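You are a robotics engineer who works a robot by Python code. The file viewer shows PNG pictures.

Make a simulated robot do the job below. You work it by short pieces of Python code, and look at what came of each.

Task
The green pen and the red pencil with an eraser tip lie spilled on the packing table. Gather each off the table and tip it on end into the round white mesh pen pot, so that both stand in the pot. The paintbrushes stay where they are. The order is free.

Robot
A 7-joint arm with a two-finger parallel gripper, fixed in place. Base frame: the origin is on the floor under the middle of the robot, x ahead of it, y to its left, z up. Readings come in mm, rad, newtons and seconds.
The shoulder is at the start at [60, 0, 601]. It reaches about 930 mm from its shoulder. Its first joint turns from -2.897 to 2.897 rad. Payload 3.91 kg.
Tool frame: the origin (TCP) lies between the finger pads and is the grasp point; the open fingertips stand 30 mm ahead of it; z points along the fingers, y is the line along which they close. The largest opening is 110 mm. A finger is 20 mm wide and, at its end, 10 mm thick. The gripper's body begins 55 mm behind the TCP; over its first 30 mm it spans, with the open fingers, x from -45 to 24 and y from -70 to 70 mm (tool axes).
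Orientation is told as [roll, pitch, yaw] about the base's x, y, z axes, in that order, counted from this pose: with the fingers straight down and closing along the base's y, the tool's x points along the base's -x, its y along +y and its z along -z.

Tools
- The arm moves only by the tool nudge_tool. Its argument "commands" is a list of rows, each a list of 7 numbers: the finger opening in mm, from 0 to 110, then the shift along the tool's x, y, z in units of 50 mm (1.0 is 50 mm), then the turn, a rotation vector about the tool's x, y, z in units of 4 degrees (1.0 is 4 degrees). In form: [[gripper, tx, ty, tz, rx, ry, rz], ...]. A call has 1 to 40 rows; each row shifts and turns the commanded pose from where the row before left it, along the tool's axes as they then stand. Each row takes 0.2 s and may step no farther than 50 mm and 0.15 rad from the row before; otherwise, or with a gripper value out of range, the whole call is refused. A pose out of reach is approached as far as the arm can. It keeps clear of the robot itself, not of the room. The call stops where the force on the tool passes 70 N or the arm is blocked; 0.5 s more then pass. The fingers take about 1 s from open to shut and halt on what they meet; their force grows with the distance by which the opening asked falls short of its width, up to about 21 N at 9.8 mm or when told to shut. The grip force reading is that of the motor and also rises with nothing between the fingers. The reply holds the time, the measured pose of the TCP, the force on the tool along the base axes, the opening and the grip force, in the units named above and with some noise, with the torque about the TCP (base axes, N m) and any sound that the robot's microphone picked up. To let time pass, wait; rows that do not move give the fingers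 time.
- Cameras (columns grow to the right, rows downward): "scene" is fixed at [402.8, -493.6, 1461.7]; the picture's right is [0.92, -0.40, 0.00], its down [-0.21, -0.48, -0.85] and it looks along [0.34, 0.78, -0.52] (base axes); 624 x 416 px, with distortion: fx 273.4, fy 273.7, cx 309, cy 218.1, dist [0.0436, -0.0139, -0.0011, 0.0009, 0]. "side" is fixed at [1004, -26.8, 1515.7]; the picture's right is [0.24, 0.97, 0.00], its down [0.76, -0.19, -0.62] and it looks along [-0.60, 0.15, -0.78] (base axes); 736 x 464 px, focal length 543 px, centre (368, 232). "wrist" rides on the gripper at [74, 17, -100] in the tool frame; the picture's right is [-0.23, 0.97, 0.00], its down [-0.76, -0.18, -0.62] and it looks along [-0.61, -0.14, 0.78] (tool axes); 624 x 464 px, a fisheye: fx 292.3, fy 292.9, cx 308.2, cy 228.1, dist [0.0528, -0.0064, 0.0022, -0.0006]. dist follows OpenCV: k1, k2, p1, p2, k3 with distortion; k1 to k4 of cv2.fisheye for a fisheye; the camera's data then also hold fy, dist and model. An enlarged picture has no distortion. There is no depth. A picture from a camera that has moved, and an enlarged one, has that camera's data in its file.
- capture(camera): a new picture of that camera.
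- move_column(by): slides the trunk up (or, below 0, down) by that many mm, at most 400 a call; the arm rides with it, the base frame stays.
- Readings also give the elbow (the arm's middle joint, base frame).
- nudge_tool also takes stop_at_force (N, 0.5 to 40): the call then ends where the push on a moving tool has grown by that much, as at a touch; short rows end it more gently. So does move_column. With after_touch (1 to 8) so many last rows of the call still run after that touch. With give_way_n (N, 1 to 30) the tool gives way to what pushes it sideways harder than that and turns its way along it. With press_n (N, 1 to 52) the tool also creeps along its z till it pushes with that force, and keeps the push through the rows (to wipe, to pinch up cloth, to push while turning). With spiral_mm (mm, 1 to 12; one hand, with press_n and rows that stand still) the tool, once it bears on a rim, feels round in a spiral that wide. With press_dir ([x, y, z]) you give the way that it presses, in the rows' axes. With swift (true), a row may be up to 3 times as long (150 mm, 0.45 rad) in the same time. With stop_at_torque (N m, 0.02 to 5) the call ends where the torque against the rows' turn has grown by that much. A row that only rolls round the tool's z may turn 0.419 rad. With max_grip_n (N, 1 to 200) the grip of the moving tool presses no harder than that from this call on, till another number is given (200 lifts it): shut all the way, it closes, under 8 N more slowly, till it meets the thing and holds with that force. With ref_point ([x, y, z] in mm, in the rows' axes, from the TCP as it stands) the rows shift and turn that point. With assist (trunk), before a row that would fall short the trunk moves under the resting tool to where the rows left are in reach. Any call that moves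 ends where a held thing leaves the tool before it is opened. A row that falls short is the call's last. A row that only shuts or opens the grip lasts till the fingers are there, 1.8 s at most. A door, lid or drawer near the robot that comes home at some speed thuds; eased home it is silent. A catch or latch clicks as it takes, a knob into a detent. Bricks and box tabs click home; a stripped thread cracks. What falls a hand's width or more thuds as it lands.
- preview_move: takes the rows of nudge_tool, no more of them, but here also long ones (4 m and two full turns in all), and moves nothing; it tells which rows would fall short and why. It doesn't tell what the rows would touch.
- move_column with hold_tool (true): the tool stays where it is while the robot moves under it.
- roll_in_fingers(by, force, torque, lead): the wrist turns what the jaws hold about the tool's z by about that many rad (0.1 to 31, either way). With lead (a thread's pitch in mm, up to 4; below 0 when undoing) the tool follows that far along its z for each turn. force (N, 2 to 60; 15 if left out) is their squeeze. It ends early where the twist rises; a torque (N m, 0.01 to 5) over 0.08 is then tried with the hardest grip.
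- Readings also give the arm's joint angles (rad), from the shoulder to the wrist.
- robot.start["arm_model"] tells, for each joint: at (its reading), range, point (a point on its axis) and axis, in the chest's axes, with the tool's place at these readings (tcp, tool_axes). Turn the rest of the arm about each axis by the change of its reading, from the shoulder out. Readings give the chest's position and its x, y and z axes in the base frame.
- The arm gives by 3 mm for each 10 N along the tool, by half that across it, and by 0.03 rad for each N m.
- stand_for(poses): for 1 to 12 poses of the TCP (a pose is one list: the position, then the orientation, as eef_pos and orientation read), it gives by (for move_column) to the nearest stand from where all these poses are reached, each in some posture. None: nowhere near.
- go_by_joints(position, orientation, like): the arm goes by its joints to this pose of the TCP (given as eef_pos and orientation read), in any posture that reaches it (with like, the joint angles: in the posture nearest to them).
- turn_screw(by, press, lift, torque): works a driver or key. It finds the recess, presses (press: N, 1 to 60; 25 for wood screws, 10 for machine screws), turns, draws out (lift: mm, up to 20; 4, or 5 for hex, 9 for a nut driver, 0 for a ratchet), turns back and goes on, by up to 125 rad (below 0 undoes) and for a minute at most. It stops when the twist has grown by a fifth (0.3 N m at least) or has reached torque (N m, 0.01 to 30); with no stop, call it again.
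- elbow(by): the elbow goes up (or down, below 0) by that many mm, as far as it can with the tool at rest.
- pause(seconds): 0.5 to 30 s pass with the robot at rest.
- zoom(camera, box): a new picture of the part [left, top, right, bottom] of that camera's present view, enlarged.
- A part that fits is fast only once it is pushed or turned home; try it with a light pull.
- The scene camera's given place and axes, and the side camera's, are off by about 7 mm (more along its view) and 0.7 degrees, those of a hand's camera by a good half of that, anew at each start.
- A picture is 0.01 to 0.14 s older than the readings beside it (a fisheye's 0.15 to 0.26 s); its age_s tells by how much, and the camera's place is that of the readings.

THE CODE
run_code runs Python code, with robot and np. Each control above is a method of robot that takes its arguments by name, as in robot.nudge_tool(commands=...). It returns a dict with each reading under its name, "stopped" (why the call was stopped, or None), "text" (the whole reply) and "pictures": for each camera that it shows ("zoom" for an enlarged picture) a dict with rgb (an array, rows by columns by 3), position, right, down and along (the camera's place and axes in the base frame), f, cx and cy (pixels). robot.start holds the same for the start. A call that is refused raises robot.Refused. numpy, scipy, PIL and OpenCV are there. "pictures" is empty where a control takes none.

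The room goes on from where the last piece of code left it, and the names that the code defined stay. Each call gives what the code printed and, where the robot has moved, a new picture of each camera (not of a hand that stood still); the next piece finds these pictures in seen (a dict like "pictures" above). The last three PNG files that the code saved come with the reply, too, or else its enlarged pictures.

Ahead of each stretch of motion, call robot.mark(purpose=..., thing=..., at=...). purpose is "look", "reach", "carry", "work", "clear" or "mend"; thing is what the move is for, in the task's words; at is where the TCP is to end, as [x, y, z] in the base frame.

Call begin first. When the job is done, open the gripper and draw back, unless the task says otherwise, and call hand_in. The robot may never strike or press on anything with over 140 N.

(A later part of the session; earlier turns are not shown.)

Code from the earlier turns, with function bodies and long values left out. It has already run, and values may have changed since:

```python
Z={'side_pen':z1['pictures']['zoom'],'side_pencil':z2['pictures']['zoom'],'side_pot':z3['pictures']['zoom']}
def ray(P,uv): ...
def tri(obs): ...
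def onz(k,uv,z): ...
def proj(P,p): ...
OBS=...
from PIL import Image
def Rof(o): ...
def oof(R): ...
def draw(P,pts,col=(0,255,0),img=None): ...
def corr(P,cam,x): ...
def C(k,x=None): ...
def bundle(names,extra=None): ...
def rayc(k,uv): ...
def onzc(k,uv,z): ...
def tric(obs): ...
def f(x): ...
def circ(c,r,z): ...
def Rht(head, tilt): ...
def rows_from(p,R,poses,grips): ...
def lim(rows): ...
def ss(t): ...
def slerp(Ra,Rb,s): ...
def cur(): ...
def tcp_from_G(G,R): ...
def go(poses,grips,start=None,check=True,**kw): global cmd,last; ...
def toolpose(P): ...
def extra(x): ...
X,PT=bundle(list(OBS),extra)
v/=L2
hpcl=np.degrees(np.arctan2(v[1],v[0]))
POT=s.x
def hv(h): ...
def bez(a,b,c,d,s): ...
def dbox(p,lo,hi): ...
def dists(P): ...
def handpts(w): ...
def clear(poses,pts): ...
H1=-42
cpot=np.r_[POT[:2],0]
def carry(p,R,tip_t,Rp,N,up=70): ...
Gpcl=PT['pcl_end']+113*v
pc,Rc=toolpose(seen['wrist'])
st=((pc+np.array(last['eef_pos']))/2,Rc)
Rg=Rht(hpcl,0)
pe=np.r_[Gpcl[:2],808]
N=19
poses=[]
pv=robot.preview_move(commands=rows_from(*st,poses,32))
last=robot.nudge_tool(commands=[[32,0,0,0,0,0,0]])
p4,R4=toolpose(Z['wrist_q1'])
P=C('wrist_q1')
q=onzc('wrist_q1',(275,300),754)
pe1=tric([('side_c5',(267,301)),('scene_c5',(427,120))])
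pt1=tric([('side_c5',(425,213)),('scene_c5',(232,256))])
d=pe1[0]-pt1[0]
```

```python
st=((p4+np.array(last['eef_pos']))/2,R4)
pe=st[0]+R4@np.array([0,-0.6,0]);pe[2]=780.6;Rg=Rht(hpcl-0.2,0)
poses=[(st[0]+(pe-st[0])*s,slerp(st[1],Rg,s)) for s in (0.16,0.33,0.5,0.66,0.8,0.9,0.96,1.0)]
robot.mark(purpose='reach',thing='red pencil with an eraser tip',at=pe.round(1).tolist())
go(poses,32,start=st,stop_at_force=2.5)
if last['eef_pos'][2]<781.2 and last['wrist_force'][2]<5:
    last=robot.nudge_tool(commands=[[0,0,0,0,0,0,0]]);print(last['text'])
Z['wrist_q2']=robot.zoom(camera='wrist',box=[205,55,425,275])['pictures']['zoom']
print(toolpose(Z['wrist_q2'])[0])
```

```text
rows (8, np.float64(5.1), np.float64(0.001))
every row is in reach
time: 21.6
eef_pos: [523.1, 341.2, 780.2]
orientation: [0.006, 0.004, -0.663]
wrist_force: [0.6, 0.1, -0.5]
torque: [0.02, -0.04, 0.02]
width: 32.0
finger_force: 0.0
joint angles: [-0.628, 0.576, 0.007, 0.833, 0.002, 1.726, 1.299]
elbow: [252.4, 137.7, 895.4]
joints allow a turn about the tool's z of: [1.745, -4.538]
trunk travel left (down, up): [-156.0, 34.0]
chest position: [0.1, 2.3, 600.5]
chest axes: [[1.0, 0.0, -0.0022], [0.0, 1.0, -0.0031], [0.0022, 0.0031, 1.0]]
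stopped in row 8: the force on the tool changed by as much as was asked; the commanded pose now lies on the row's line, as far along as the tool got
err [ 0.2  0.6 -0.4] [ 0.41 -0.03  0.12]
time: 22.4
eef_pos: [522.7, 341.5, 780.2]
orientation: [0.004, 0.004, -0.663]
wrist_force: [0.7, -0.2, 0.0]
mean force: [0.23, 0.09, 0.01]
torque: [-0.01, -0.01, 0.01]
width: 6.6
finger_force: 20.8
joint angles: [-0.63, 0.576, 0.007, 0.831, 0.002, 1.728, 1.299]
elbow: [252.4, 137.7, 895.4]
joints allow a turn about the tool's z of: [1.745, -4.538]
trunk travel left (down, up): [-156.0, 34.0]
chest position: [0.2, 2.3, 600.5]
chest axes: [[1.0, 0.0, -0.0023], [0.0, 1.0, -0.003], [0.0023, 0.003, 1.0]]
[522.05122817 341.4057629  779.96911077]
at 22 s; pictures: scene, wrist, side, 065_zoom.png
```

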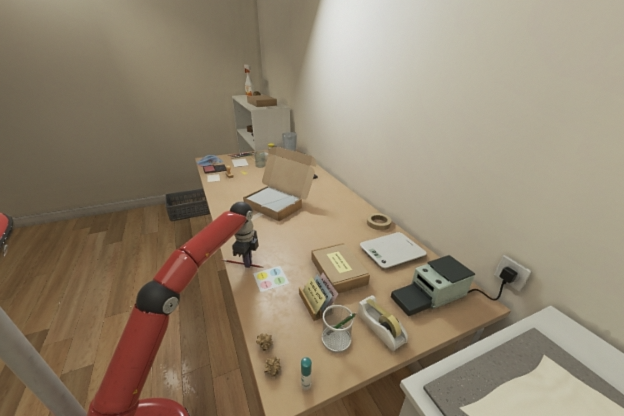

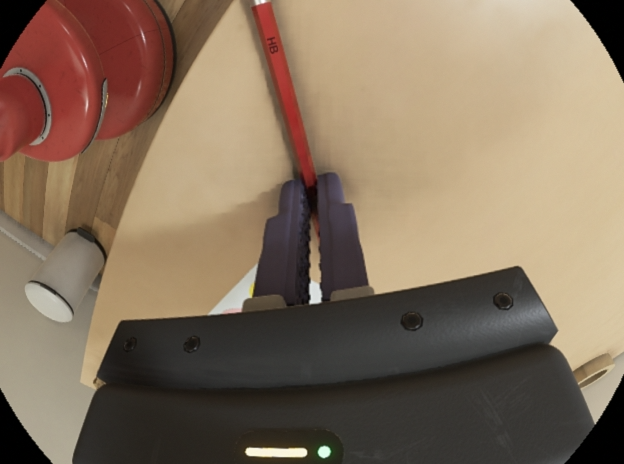

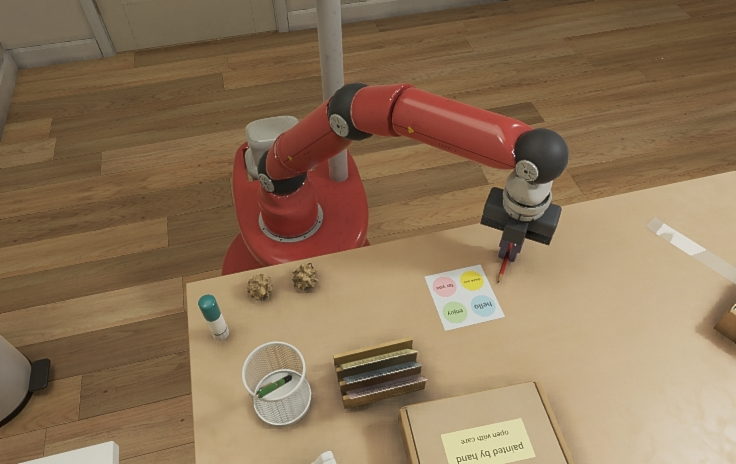

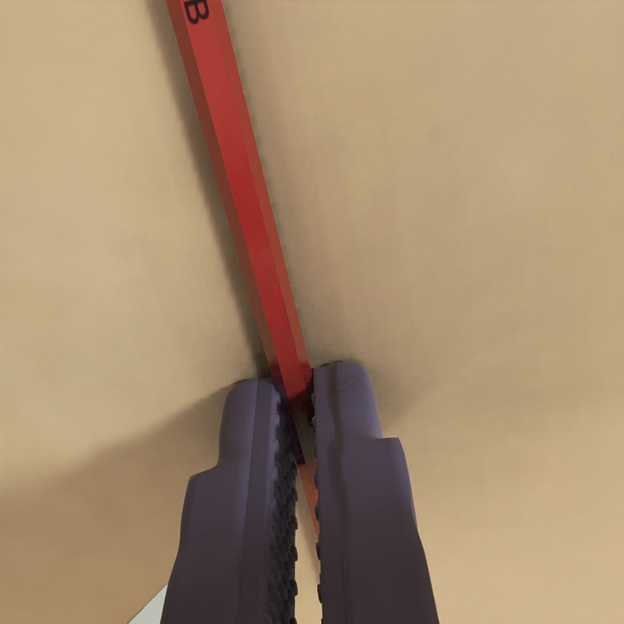

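```python
p5,R5=toolpose(Z['wrist_q2']);st=((p5+np.array(last['eef_pos']))/2,R5)
tip_t=np.array([112.5,0,26.0])
H2=-18;Rp=Rht(H2,76);hp=hv(-33);npn=hv(57)
dtip=cpot+17*npn-8*hp+[0,0,POT[2]+26]
pe=dtip-Rp@tip_t
N=22;poses=[]
for i in range(1,N+1):
    t=i/N;q=bez(st[0],st[0]+[0,-12,125],pe+[-45,110,12],pe,ss(t))
    poses.append((q,slerp(st[1],Rp,ss((t-0.08)/0.88))))
pcl_pts=np.array([tip_t-[s,0,0] for s in np.linspace(0,176,15)])
print(np.array([np.r_[q,q+Q@tip_t] for q,Q in poses]).round(0))
c1=clear(poses[2:],handpts(7));c2=clear(poses[2:],pcl_pts);print(c1,c2)
assert min(c1.values())>8 and min(c2.values())>8
fin=cpot+14*npn-16*hp+[0,0,754]-Rp@tip_t
robot.mark(purpose='carry',thing='red pencil with an eraser tip',at=fin.round(1).tolist())
go(poses,0,start=st)
Z['side_d1']=robot.zoom(camera='side',box=[190,310,360,418])['pictures']['zoom']
Z['scene_d1']=robot.zoom(camera='scene',box=[275,250,425,350])['pictures']['zoom']
```

```text
[[522. 341. 782. 434. 411. 757.]
 [523. 340. 789. 434. 410. 763.]
 [523. 338. 799. 435. 407. 772.]
 [525. 333. 812. 437. 401. 781.]
 [528. 324. 828. 441. 390. 791.]
 [533. 311. 845. 447. 375. 802.]
 [540. 293. 864. 456. 354. 812.]
 [549. 271. 883. 468. 328. 823.]
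 [559. 244. 901. 483. 296. 832.]
 [572. 213. 919. 501. 260. 842.]
 [586. 179. 936. 521. 221. 850.]
 [600. 144. 950. 542. 180. 857.]
 [614. 110. 962. 565. 140. 863.]
 [628.  76. 972. 587. 100. 867.]
 [641.  45. 980. 608.  64. 871.]
 [652.  18. 985. 627.  32. 873.]
 [662.  -5. 988. 644.   4. 874.]
 [669. -24. 989. 658. -18. 874.]
 [675. -38. 990. 669. -35. 874.]
 [679. -48. 989. 676. -47. 874.]
 [682. -54. 989. 680. -54. 873.]
 [683. -56. 989. 681. -56. 873.]]
{'table': 18.7, 'rack': 136.7, 'cards': 108.0, 'pot': 99.0, 'glue': 131.1, 'bows': 140.0} {'table': 21.7, 'rack': 89.2, 'cards': 51.5, 'pot': 27.2, 'glue': 142.2, 'bows': 135.5}
rows (22, np.float64(40.4), np.float64(0.106))
every row is in reach
time: 27.2
eef_pos: [686.3, -55.8, 987.0]
orientation: [0.003, -1.324, -0.31]
wrist_force: [-0.3, -0.1, 0.0]
torque: [0.01, 0.03, 0.0]
width: 6.6
finger_force: 21.0
joint angles: [-0.269, 0.157, -0.316, 1.318, -0.604, 0.44, 0.674]
elbow: [151.8, 16.3, 964.9]
joints allow a turn about the tool's z of: [3.491, -3.84]
trunk travel left (down, up): [-156.0, 34.0]
chest position: [0.7, 1.2, 600.0]
chest axes: [[1.0, 0.0, -0.0019], [0.0, 1.0, -0.0011], [0.0019, 0.0011, 1.0]]
err [ 3.8  0.6 -1.5] [0.08 0.12 0.41]
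at 27 s; pictures: scene, wrist, side, 069_zoom.png, 070_zoom.png
```

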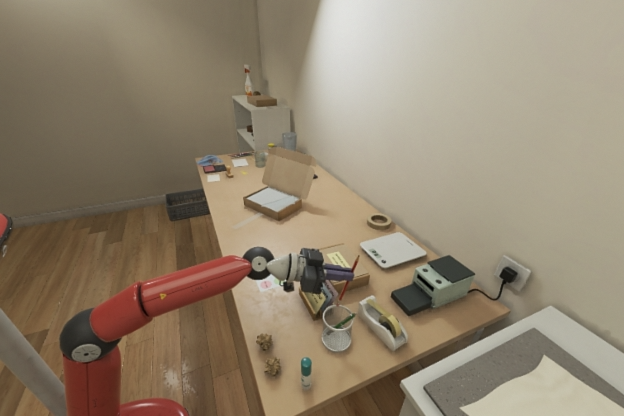

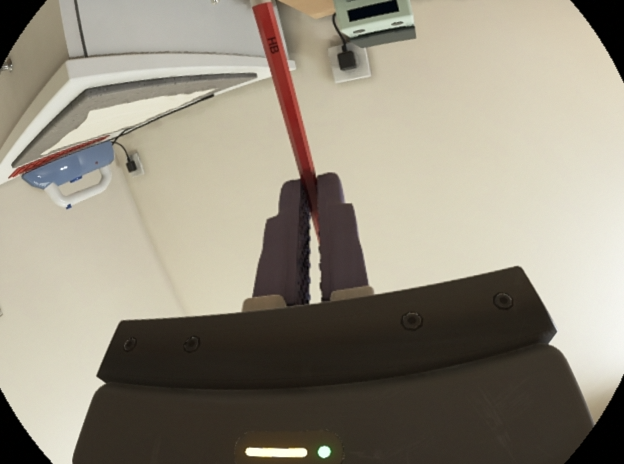

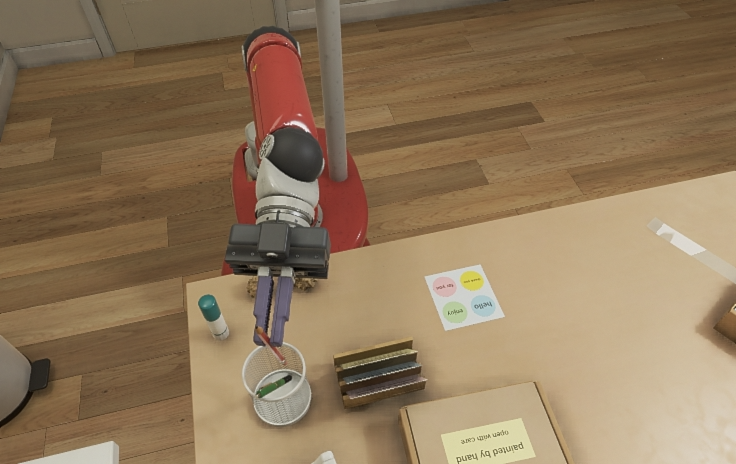

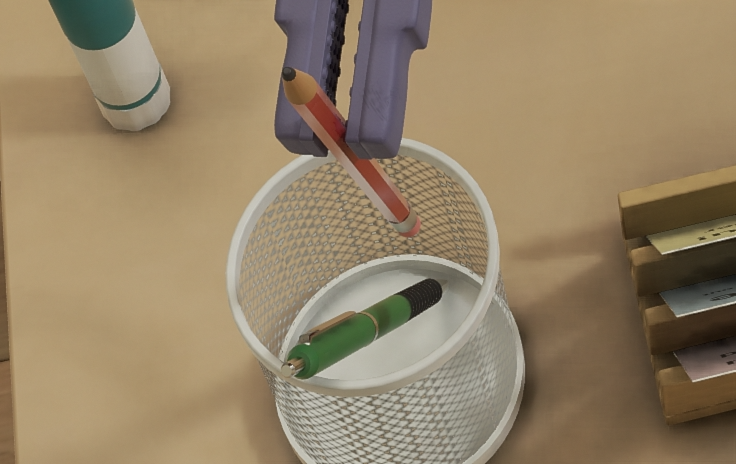

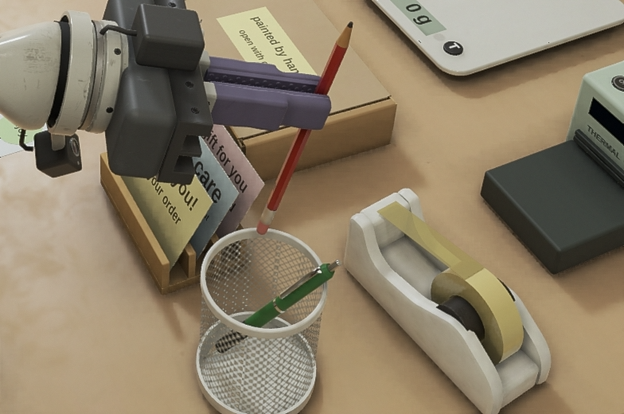

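```python
p6,R6=toolpose(seen['wrist']);st=((p6+np.array(last['eef_pos']))/2,R6)
t2=tric([('side_d1',(411,229)),('scene_d1',(261,232))]);e2=tric([('side_d1',(288,72)),('scene_d1',(351,23))])
print(t2,e2,np.linalg.norm(t2[0]-e2[0]),R6.T@(t2[0]-st[0]),R6.T@(e2[0]-st[0]),(t2[0]-cpot)@npn,(t2[0]-cpot)@hp)
tip_t=R6.T@(t2[0]-st[0]);top_t=R6.T@(e2[0]-st[0])
pcl_pts=np.linspace(tip_t,top_t,60);penline=np.linspace(pt1[0],pe1[0],80)
a=t2[0];d=cpot+16*npn-14*hp+[0,0,764];Rq=Rht(H2,76)
N=9;poses=[]
for i in range(1,N+1):
    s=ss(i/N);q=a+(d-a)*s;Q=slerp(R6,Rq,s);poses.append((q-Q@tip_t,Q))
fin2=[(poses[-1][0]+[0,0,-k],Rq) for k in(4,7.5,10)]
def dpen(poses,pts): return min(np.linalg.norm((p+pts@R.T)[:,None]-penline[None],axis=2).min() for p,R in poses)
print(fin2[-1][0],clear(poses+fin2,handpts(24)),clear(poses+fin2,pcl_pts),dpen(poses+fin2,pcl_pts),dpen(poses+fin2,handpts(24)))
print(robot.preview_move(commands=rows_from(*st,poses+fin2,0))['text'])
```

```text
(array([683.9, -57.8, 869.9]), [0.7, 0.7]) (array([ 724.1,  -70.8, 1041.2]), [1.3, 1.3]) 176.43335852383478 [113.99339804  -2.54434001  27.95606706] [-62.4383299   -2.4557621   27.20272215] 17.072850083903838 -4.162305023439764
[676.28107464 -51.06159221 871.37049168] {'table': 45.6, 'rack': 64.6, 'cards': 39.9, 'pot': 7.5, 'glue': 47.1, 'bows': 30.1} {'table': 4.0, 'rack': 61.3, 'cards': 66.3, 'pot': 14.6, 'glue': 137.6, 'bows': 162.1} 15.232067450106447 15.291756750268078
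every row is in reach
at 27 s; pictures: scene, wrist, side
```

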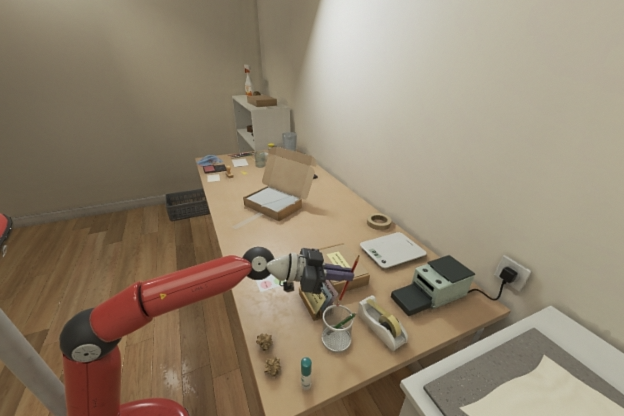

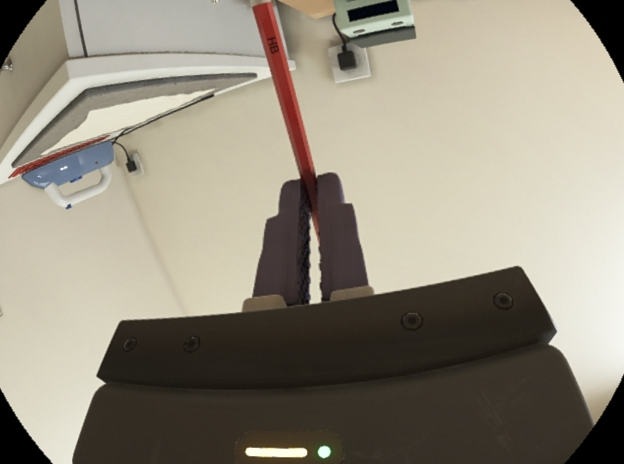

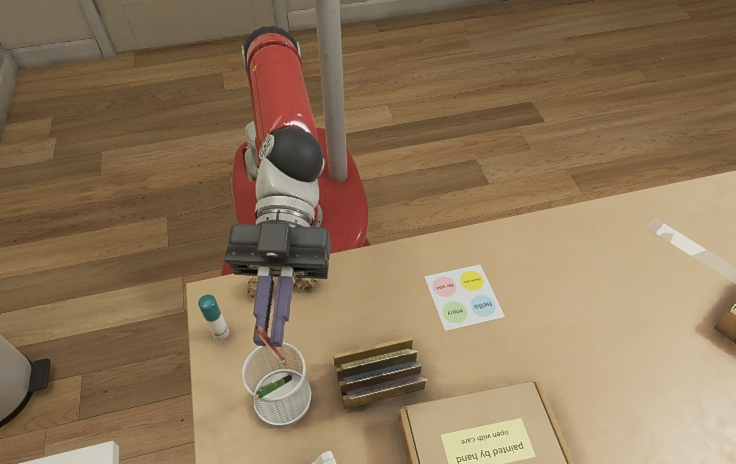

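```python
robot.mark(purpose='carry',thing='red pencil with an eraser tip',at=fin2[-1][0].round(1).tolist())
go(poses,0,start=st,check=False)
if last['stopped'] is None:
    go(fin2,0,start=cmd,check=False,stop_at_force=2)
Z['side_d2']=robot.zoom(camera='side',box=[210,325,370,430])['pictures']['zoom']
Z['scene_d2']=robot.zoom(camera='scene',box=[280,280,394,356])['pictures']['zoom']
```

```text
rows (9, np.float64(17.7), np.float64(0.001))
time: 29.2
eef_pos: [675.3, -51.9, 882.4]
orientation: [0.004, -1.324, -0.312]
wrist_force: [0.6, 0.1, -0.1]
torque: [-0.01, 0.01, -0.03]
width: 6.6
finger_force: 21.4
joint angles: [-0.504, 0.126, -0.541, 1.674, -1.337, 0.257, 1.464]
elbow: [141.1, 18.4, 966.2]
joints allow a turn about the tool's z of: [3.84, -4.538]
trunk travel left (down, up): [-156.0, 34.0]
chest position: [0.6, 1.2, 600.0]
chest axes: [[1.0, 0.0, -0.0018], [0.0, 1.0, -0.0012], [0.0018, 0.0012, 1.0]]
err [-1.  -0.8  1. ] [0.1  0.12 0.35]
rows (3, np.float64(4.0), np.float64(0.0))
time: 30.1
eef_pos: [675.0, -52.3, 870.8]
orientation: [-0.003, -1.327, -0.312]
wrist_force: [-0.1, -0.2, 0.2]
torque: [-0.01, 0.01, 0.0]
width: 6.6
finger_force: 20.9
joint angles: [-0.525, 0.131, -0.562, 1.702, -1.464, 0.255, 1.6]
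elbow: [138.2, 23.9, 967.4]
joints allow a turn about the tool's z of: [1.396, -4.538]
trunk travel left (down, up): [-156.0, 34.0]
chest position: [0.6, 1.2, 600.0]
chest axes: [[1.0, 0.0, -0.0018], [0.0, 1.0, -0.0012], [0.0018, 0.0012, 1.0]]
err [-1.3 -1.2 -0.6] [-0.05 -0.02 -0.04]
at 30 s; pictures: scene, wrist, side, 076_zoom.png, 077_zoom.png
```

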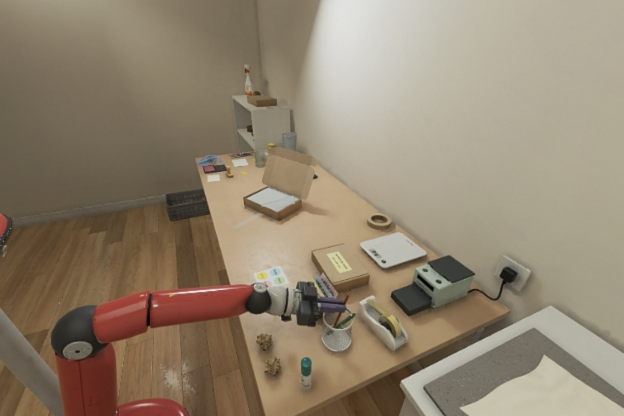

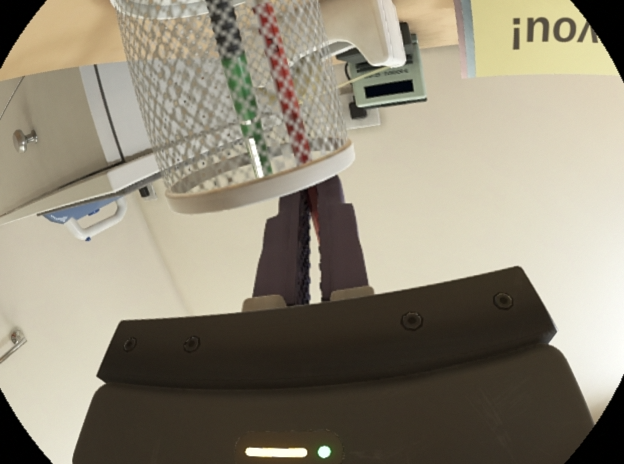

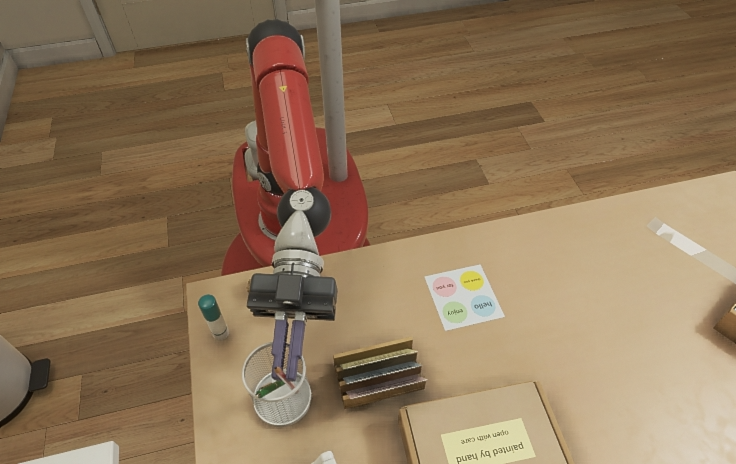

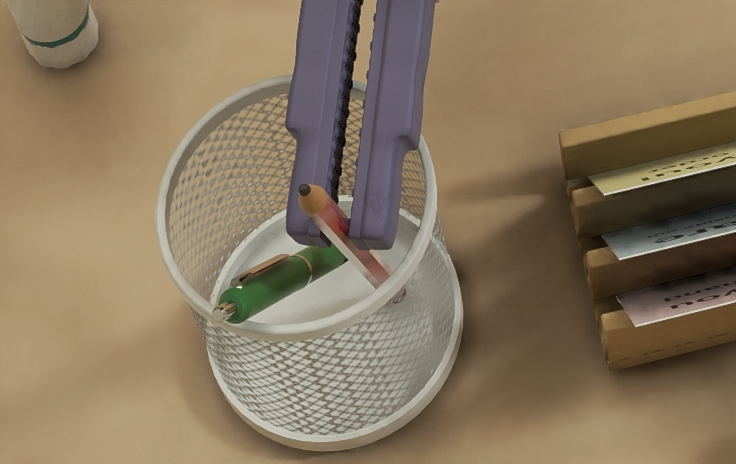

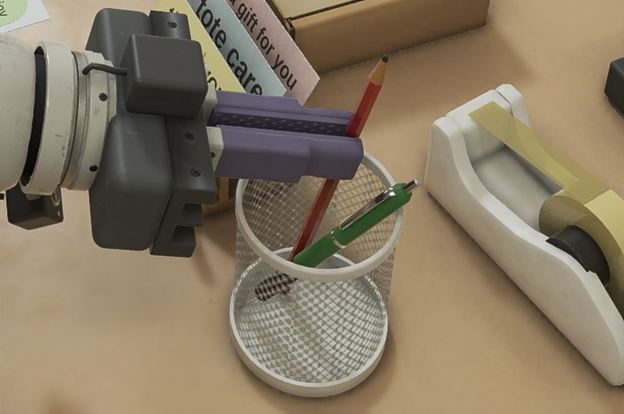

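```python
p7,R7=toolpose(seen['wrist']);st=((p7+np.array(last['eef_pos']))/2,R7)
pe=st[0]-115*hv(H2)+[0,0,95]
N=10;poses=[(bez(st[0],st[0]-45*hv(H2)+[0,0,20],pe+30*hv(H2)-[0,0,35],pe,ss(i/N)),R7) for i in range(1,N+1)]
gr=[24]*5+[110]*5
print(clear(poses[:5],handpts(24)),clear(poses[3:],handpts(110)))
pv=robot.preview_move(commands=rows_from(*st,poses,gr));print(pv['text']);assert 'every row' in pv['text']
robot.mark(purpose='clear',thing='red pencil with an eraser tip',at=pe.round(1).tolist())
go([st,st]+poses,[24,24]+gr,start=st,check=False)
Z['side_e']=robot.zoom(camera='side',box=[215,325,345,435])['pictures']['zoom']
Z['scene_e']=robot.zoom(camera='scene',box=[285,293,389,363])['pictures']['zoom']
```

```text
{'table': 47.5, 'rack': 69.8, 'cards': 44.0, 'pot': 10.2, 'glue': 46.8, 'bows': 28.0} {'table': 73.2, 'rack': 97.2, 'cards': 56.2, 'pot': 35.4, 'glue': 60.6, 'bows': 40.4}
every row is in reach
rows (12, np.float64(22.8), np.float64(0.0))
time: 33.1
eef_pos: [565.5, -15.3, 967.1]
orientation: [-0.001, -1.327, -0.312]
wrist_force: [0.4, 0.0, -1.0]
torque: [-0.03, -0.03, -0.04]
width: 110.3
finger_force: 0.0
joint angles: [-0.642, -0.192, -0.412, 1.735, -1.187, 0.6, 1.176]
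elbow: [40.9, -31.4, 976.7]
joints allow a turn about the tool's z of: [1.745, -4.189]
trunk travel left (down, up): [-156.0, 34.0]
chest position: [-0.4, 0.5, 600.5]
chest axes: [[1.0, 0.0, -0.0008], [0.0, 1.0, -0.001], [0.0008, 0.001, 1.0]]
err [0.  0.9 0.5] [-0.05  0.04  0.12]
at 33 s; pictures: scene, wrist, side, 081_zoom.png, 082_zoom.png
```

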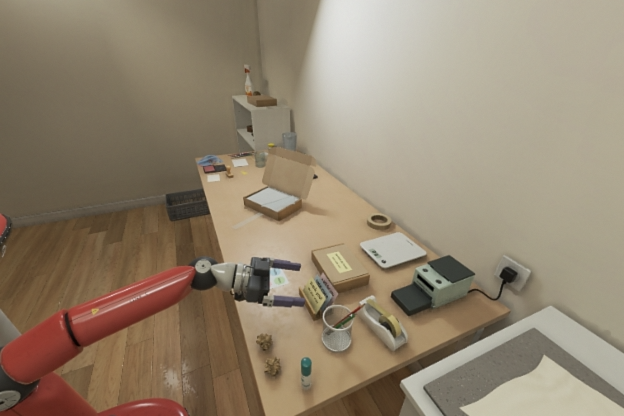

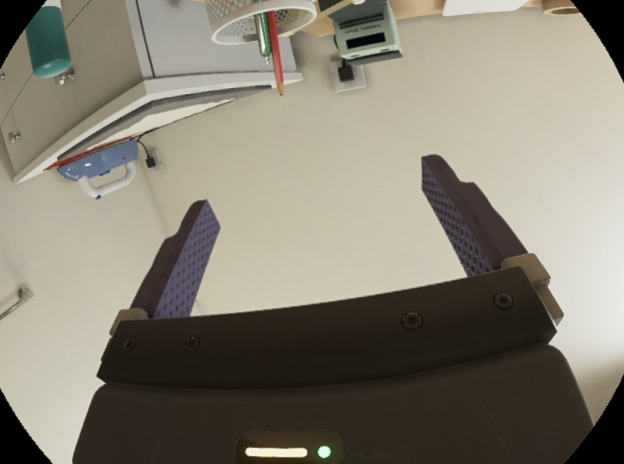

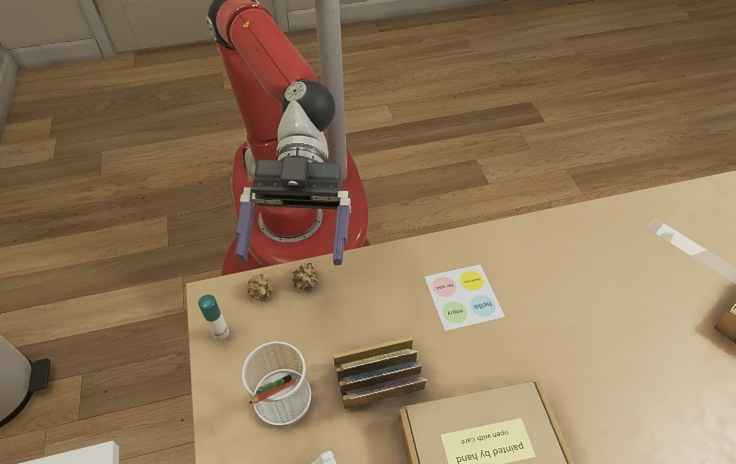

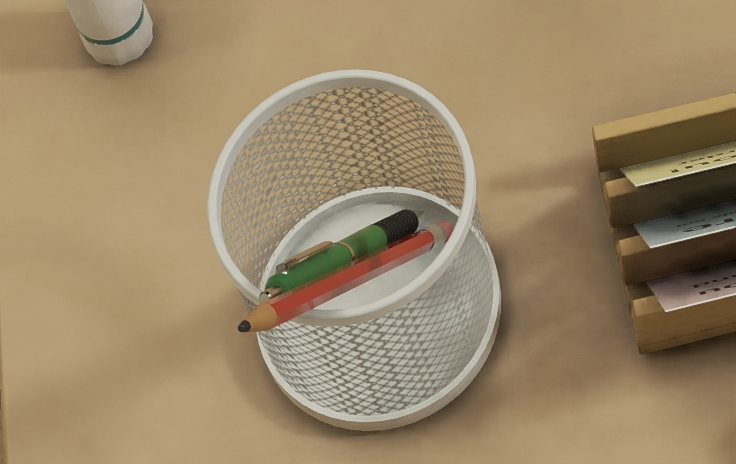

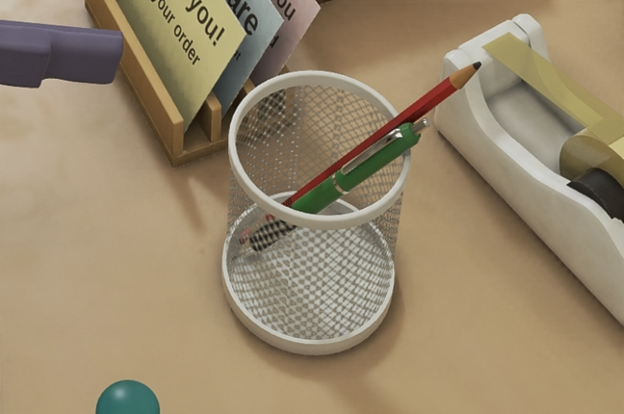

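```python
e=tric([('side_e',(240,328)),('scene_e',(480,63))]);b=tric([('side_e',(452,229)),('scene_e',(241,242))]);d=e[0]-b[0]
print(e,b,np.linalg.norm(d),np.degrees(np.arctan2(np.hypot(*d[:2]),d[2])))
a=robot.zoom(camera='side',box=[170,245,450,435])['pictures']['zoom']['rgb']
Image.fromarray(np.hstack([Z['side_near']['rgb'],a])).save('a.png')
a=robot.zoom(camera='scene',box=[190,120,310,200])['pictures']['zoom']['rgb']
Image.fromarray(np.hstack([Z['scene_far']['rgb'],a])).save('b.png')
```

```text
(array([ 737.8, -103.5,  901.3]), [0.7, 0.7]) (array([656.3, -46.3, 752.5]), [0.7, 0.7]) 179.04058199190482 33.788460241593306
at 33 s; pictures: a.png, b.png
```

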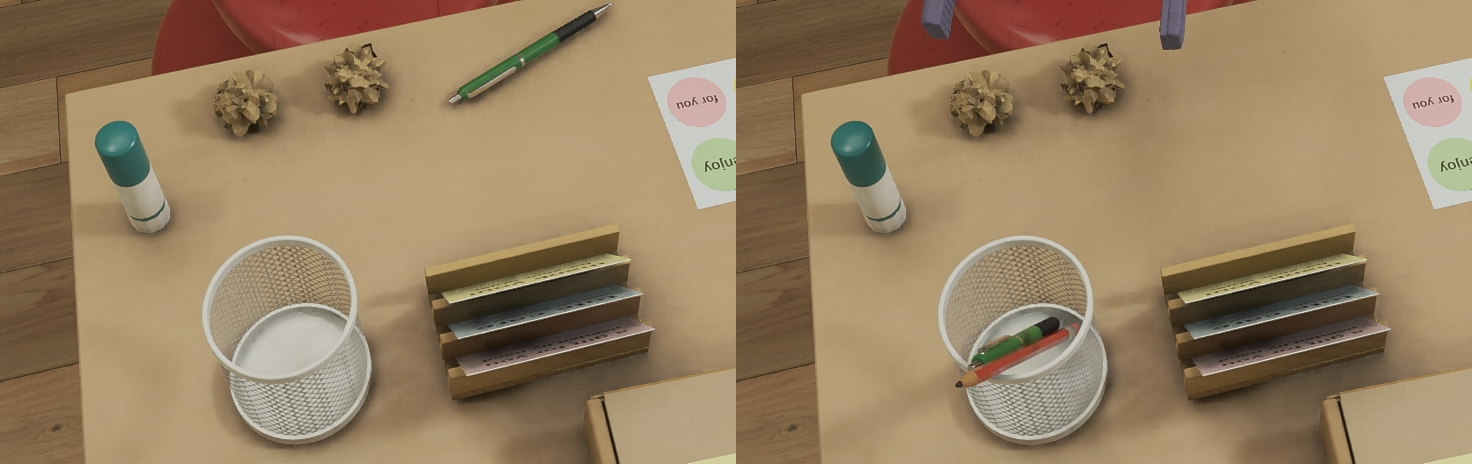

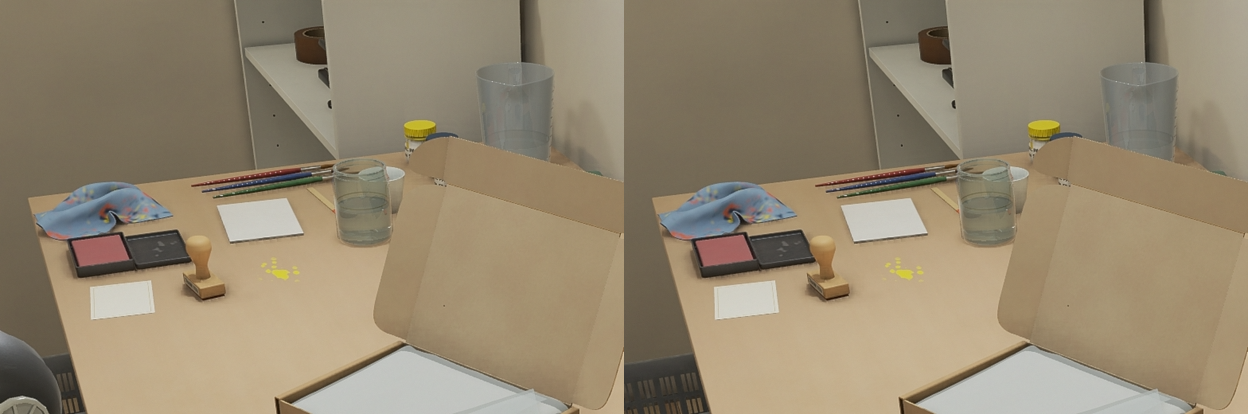

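Request:
hand_in()

```text
Handed in.
```

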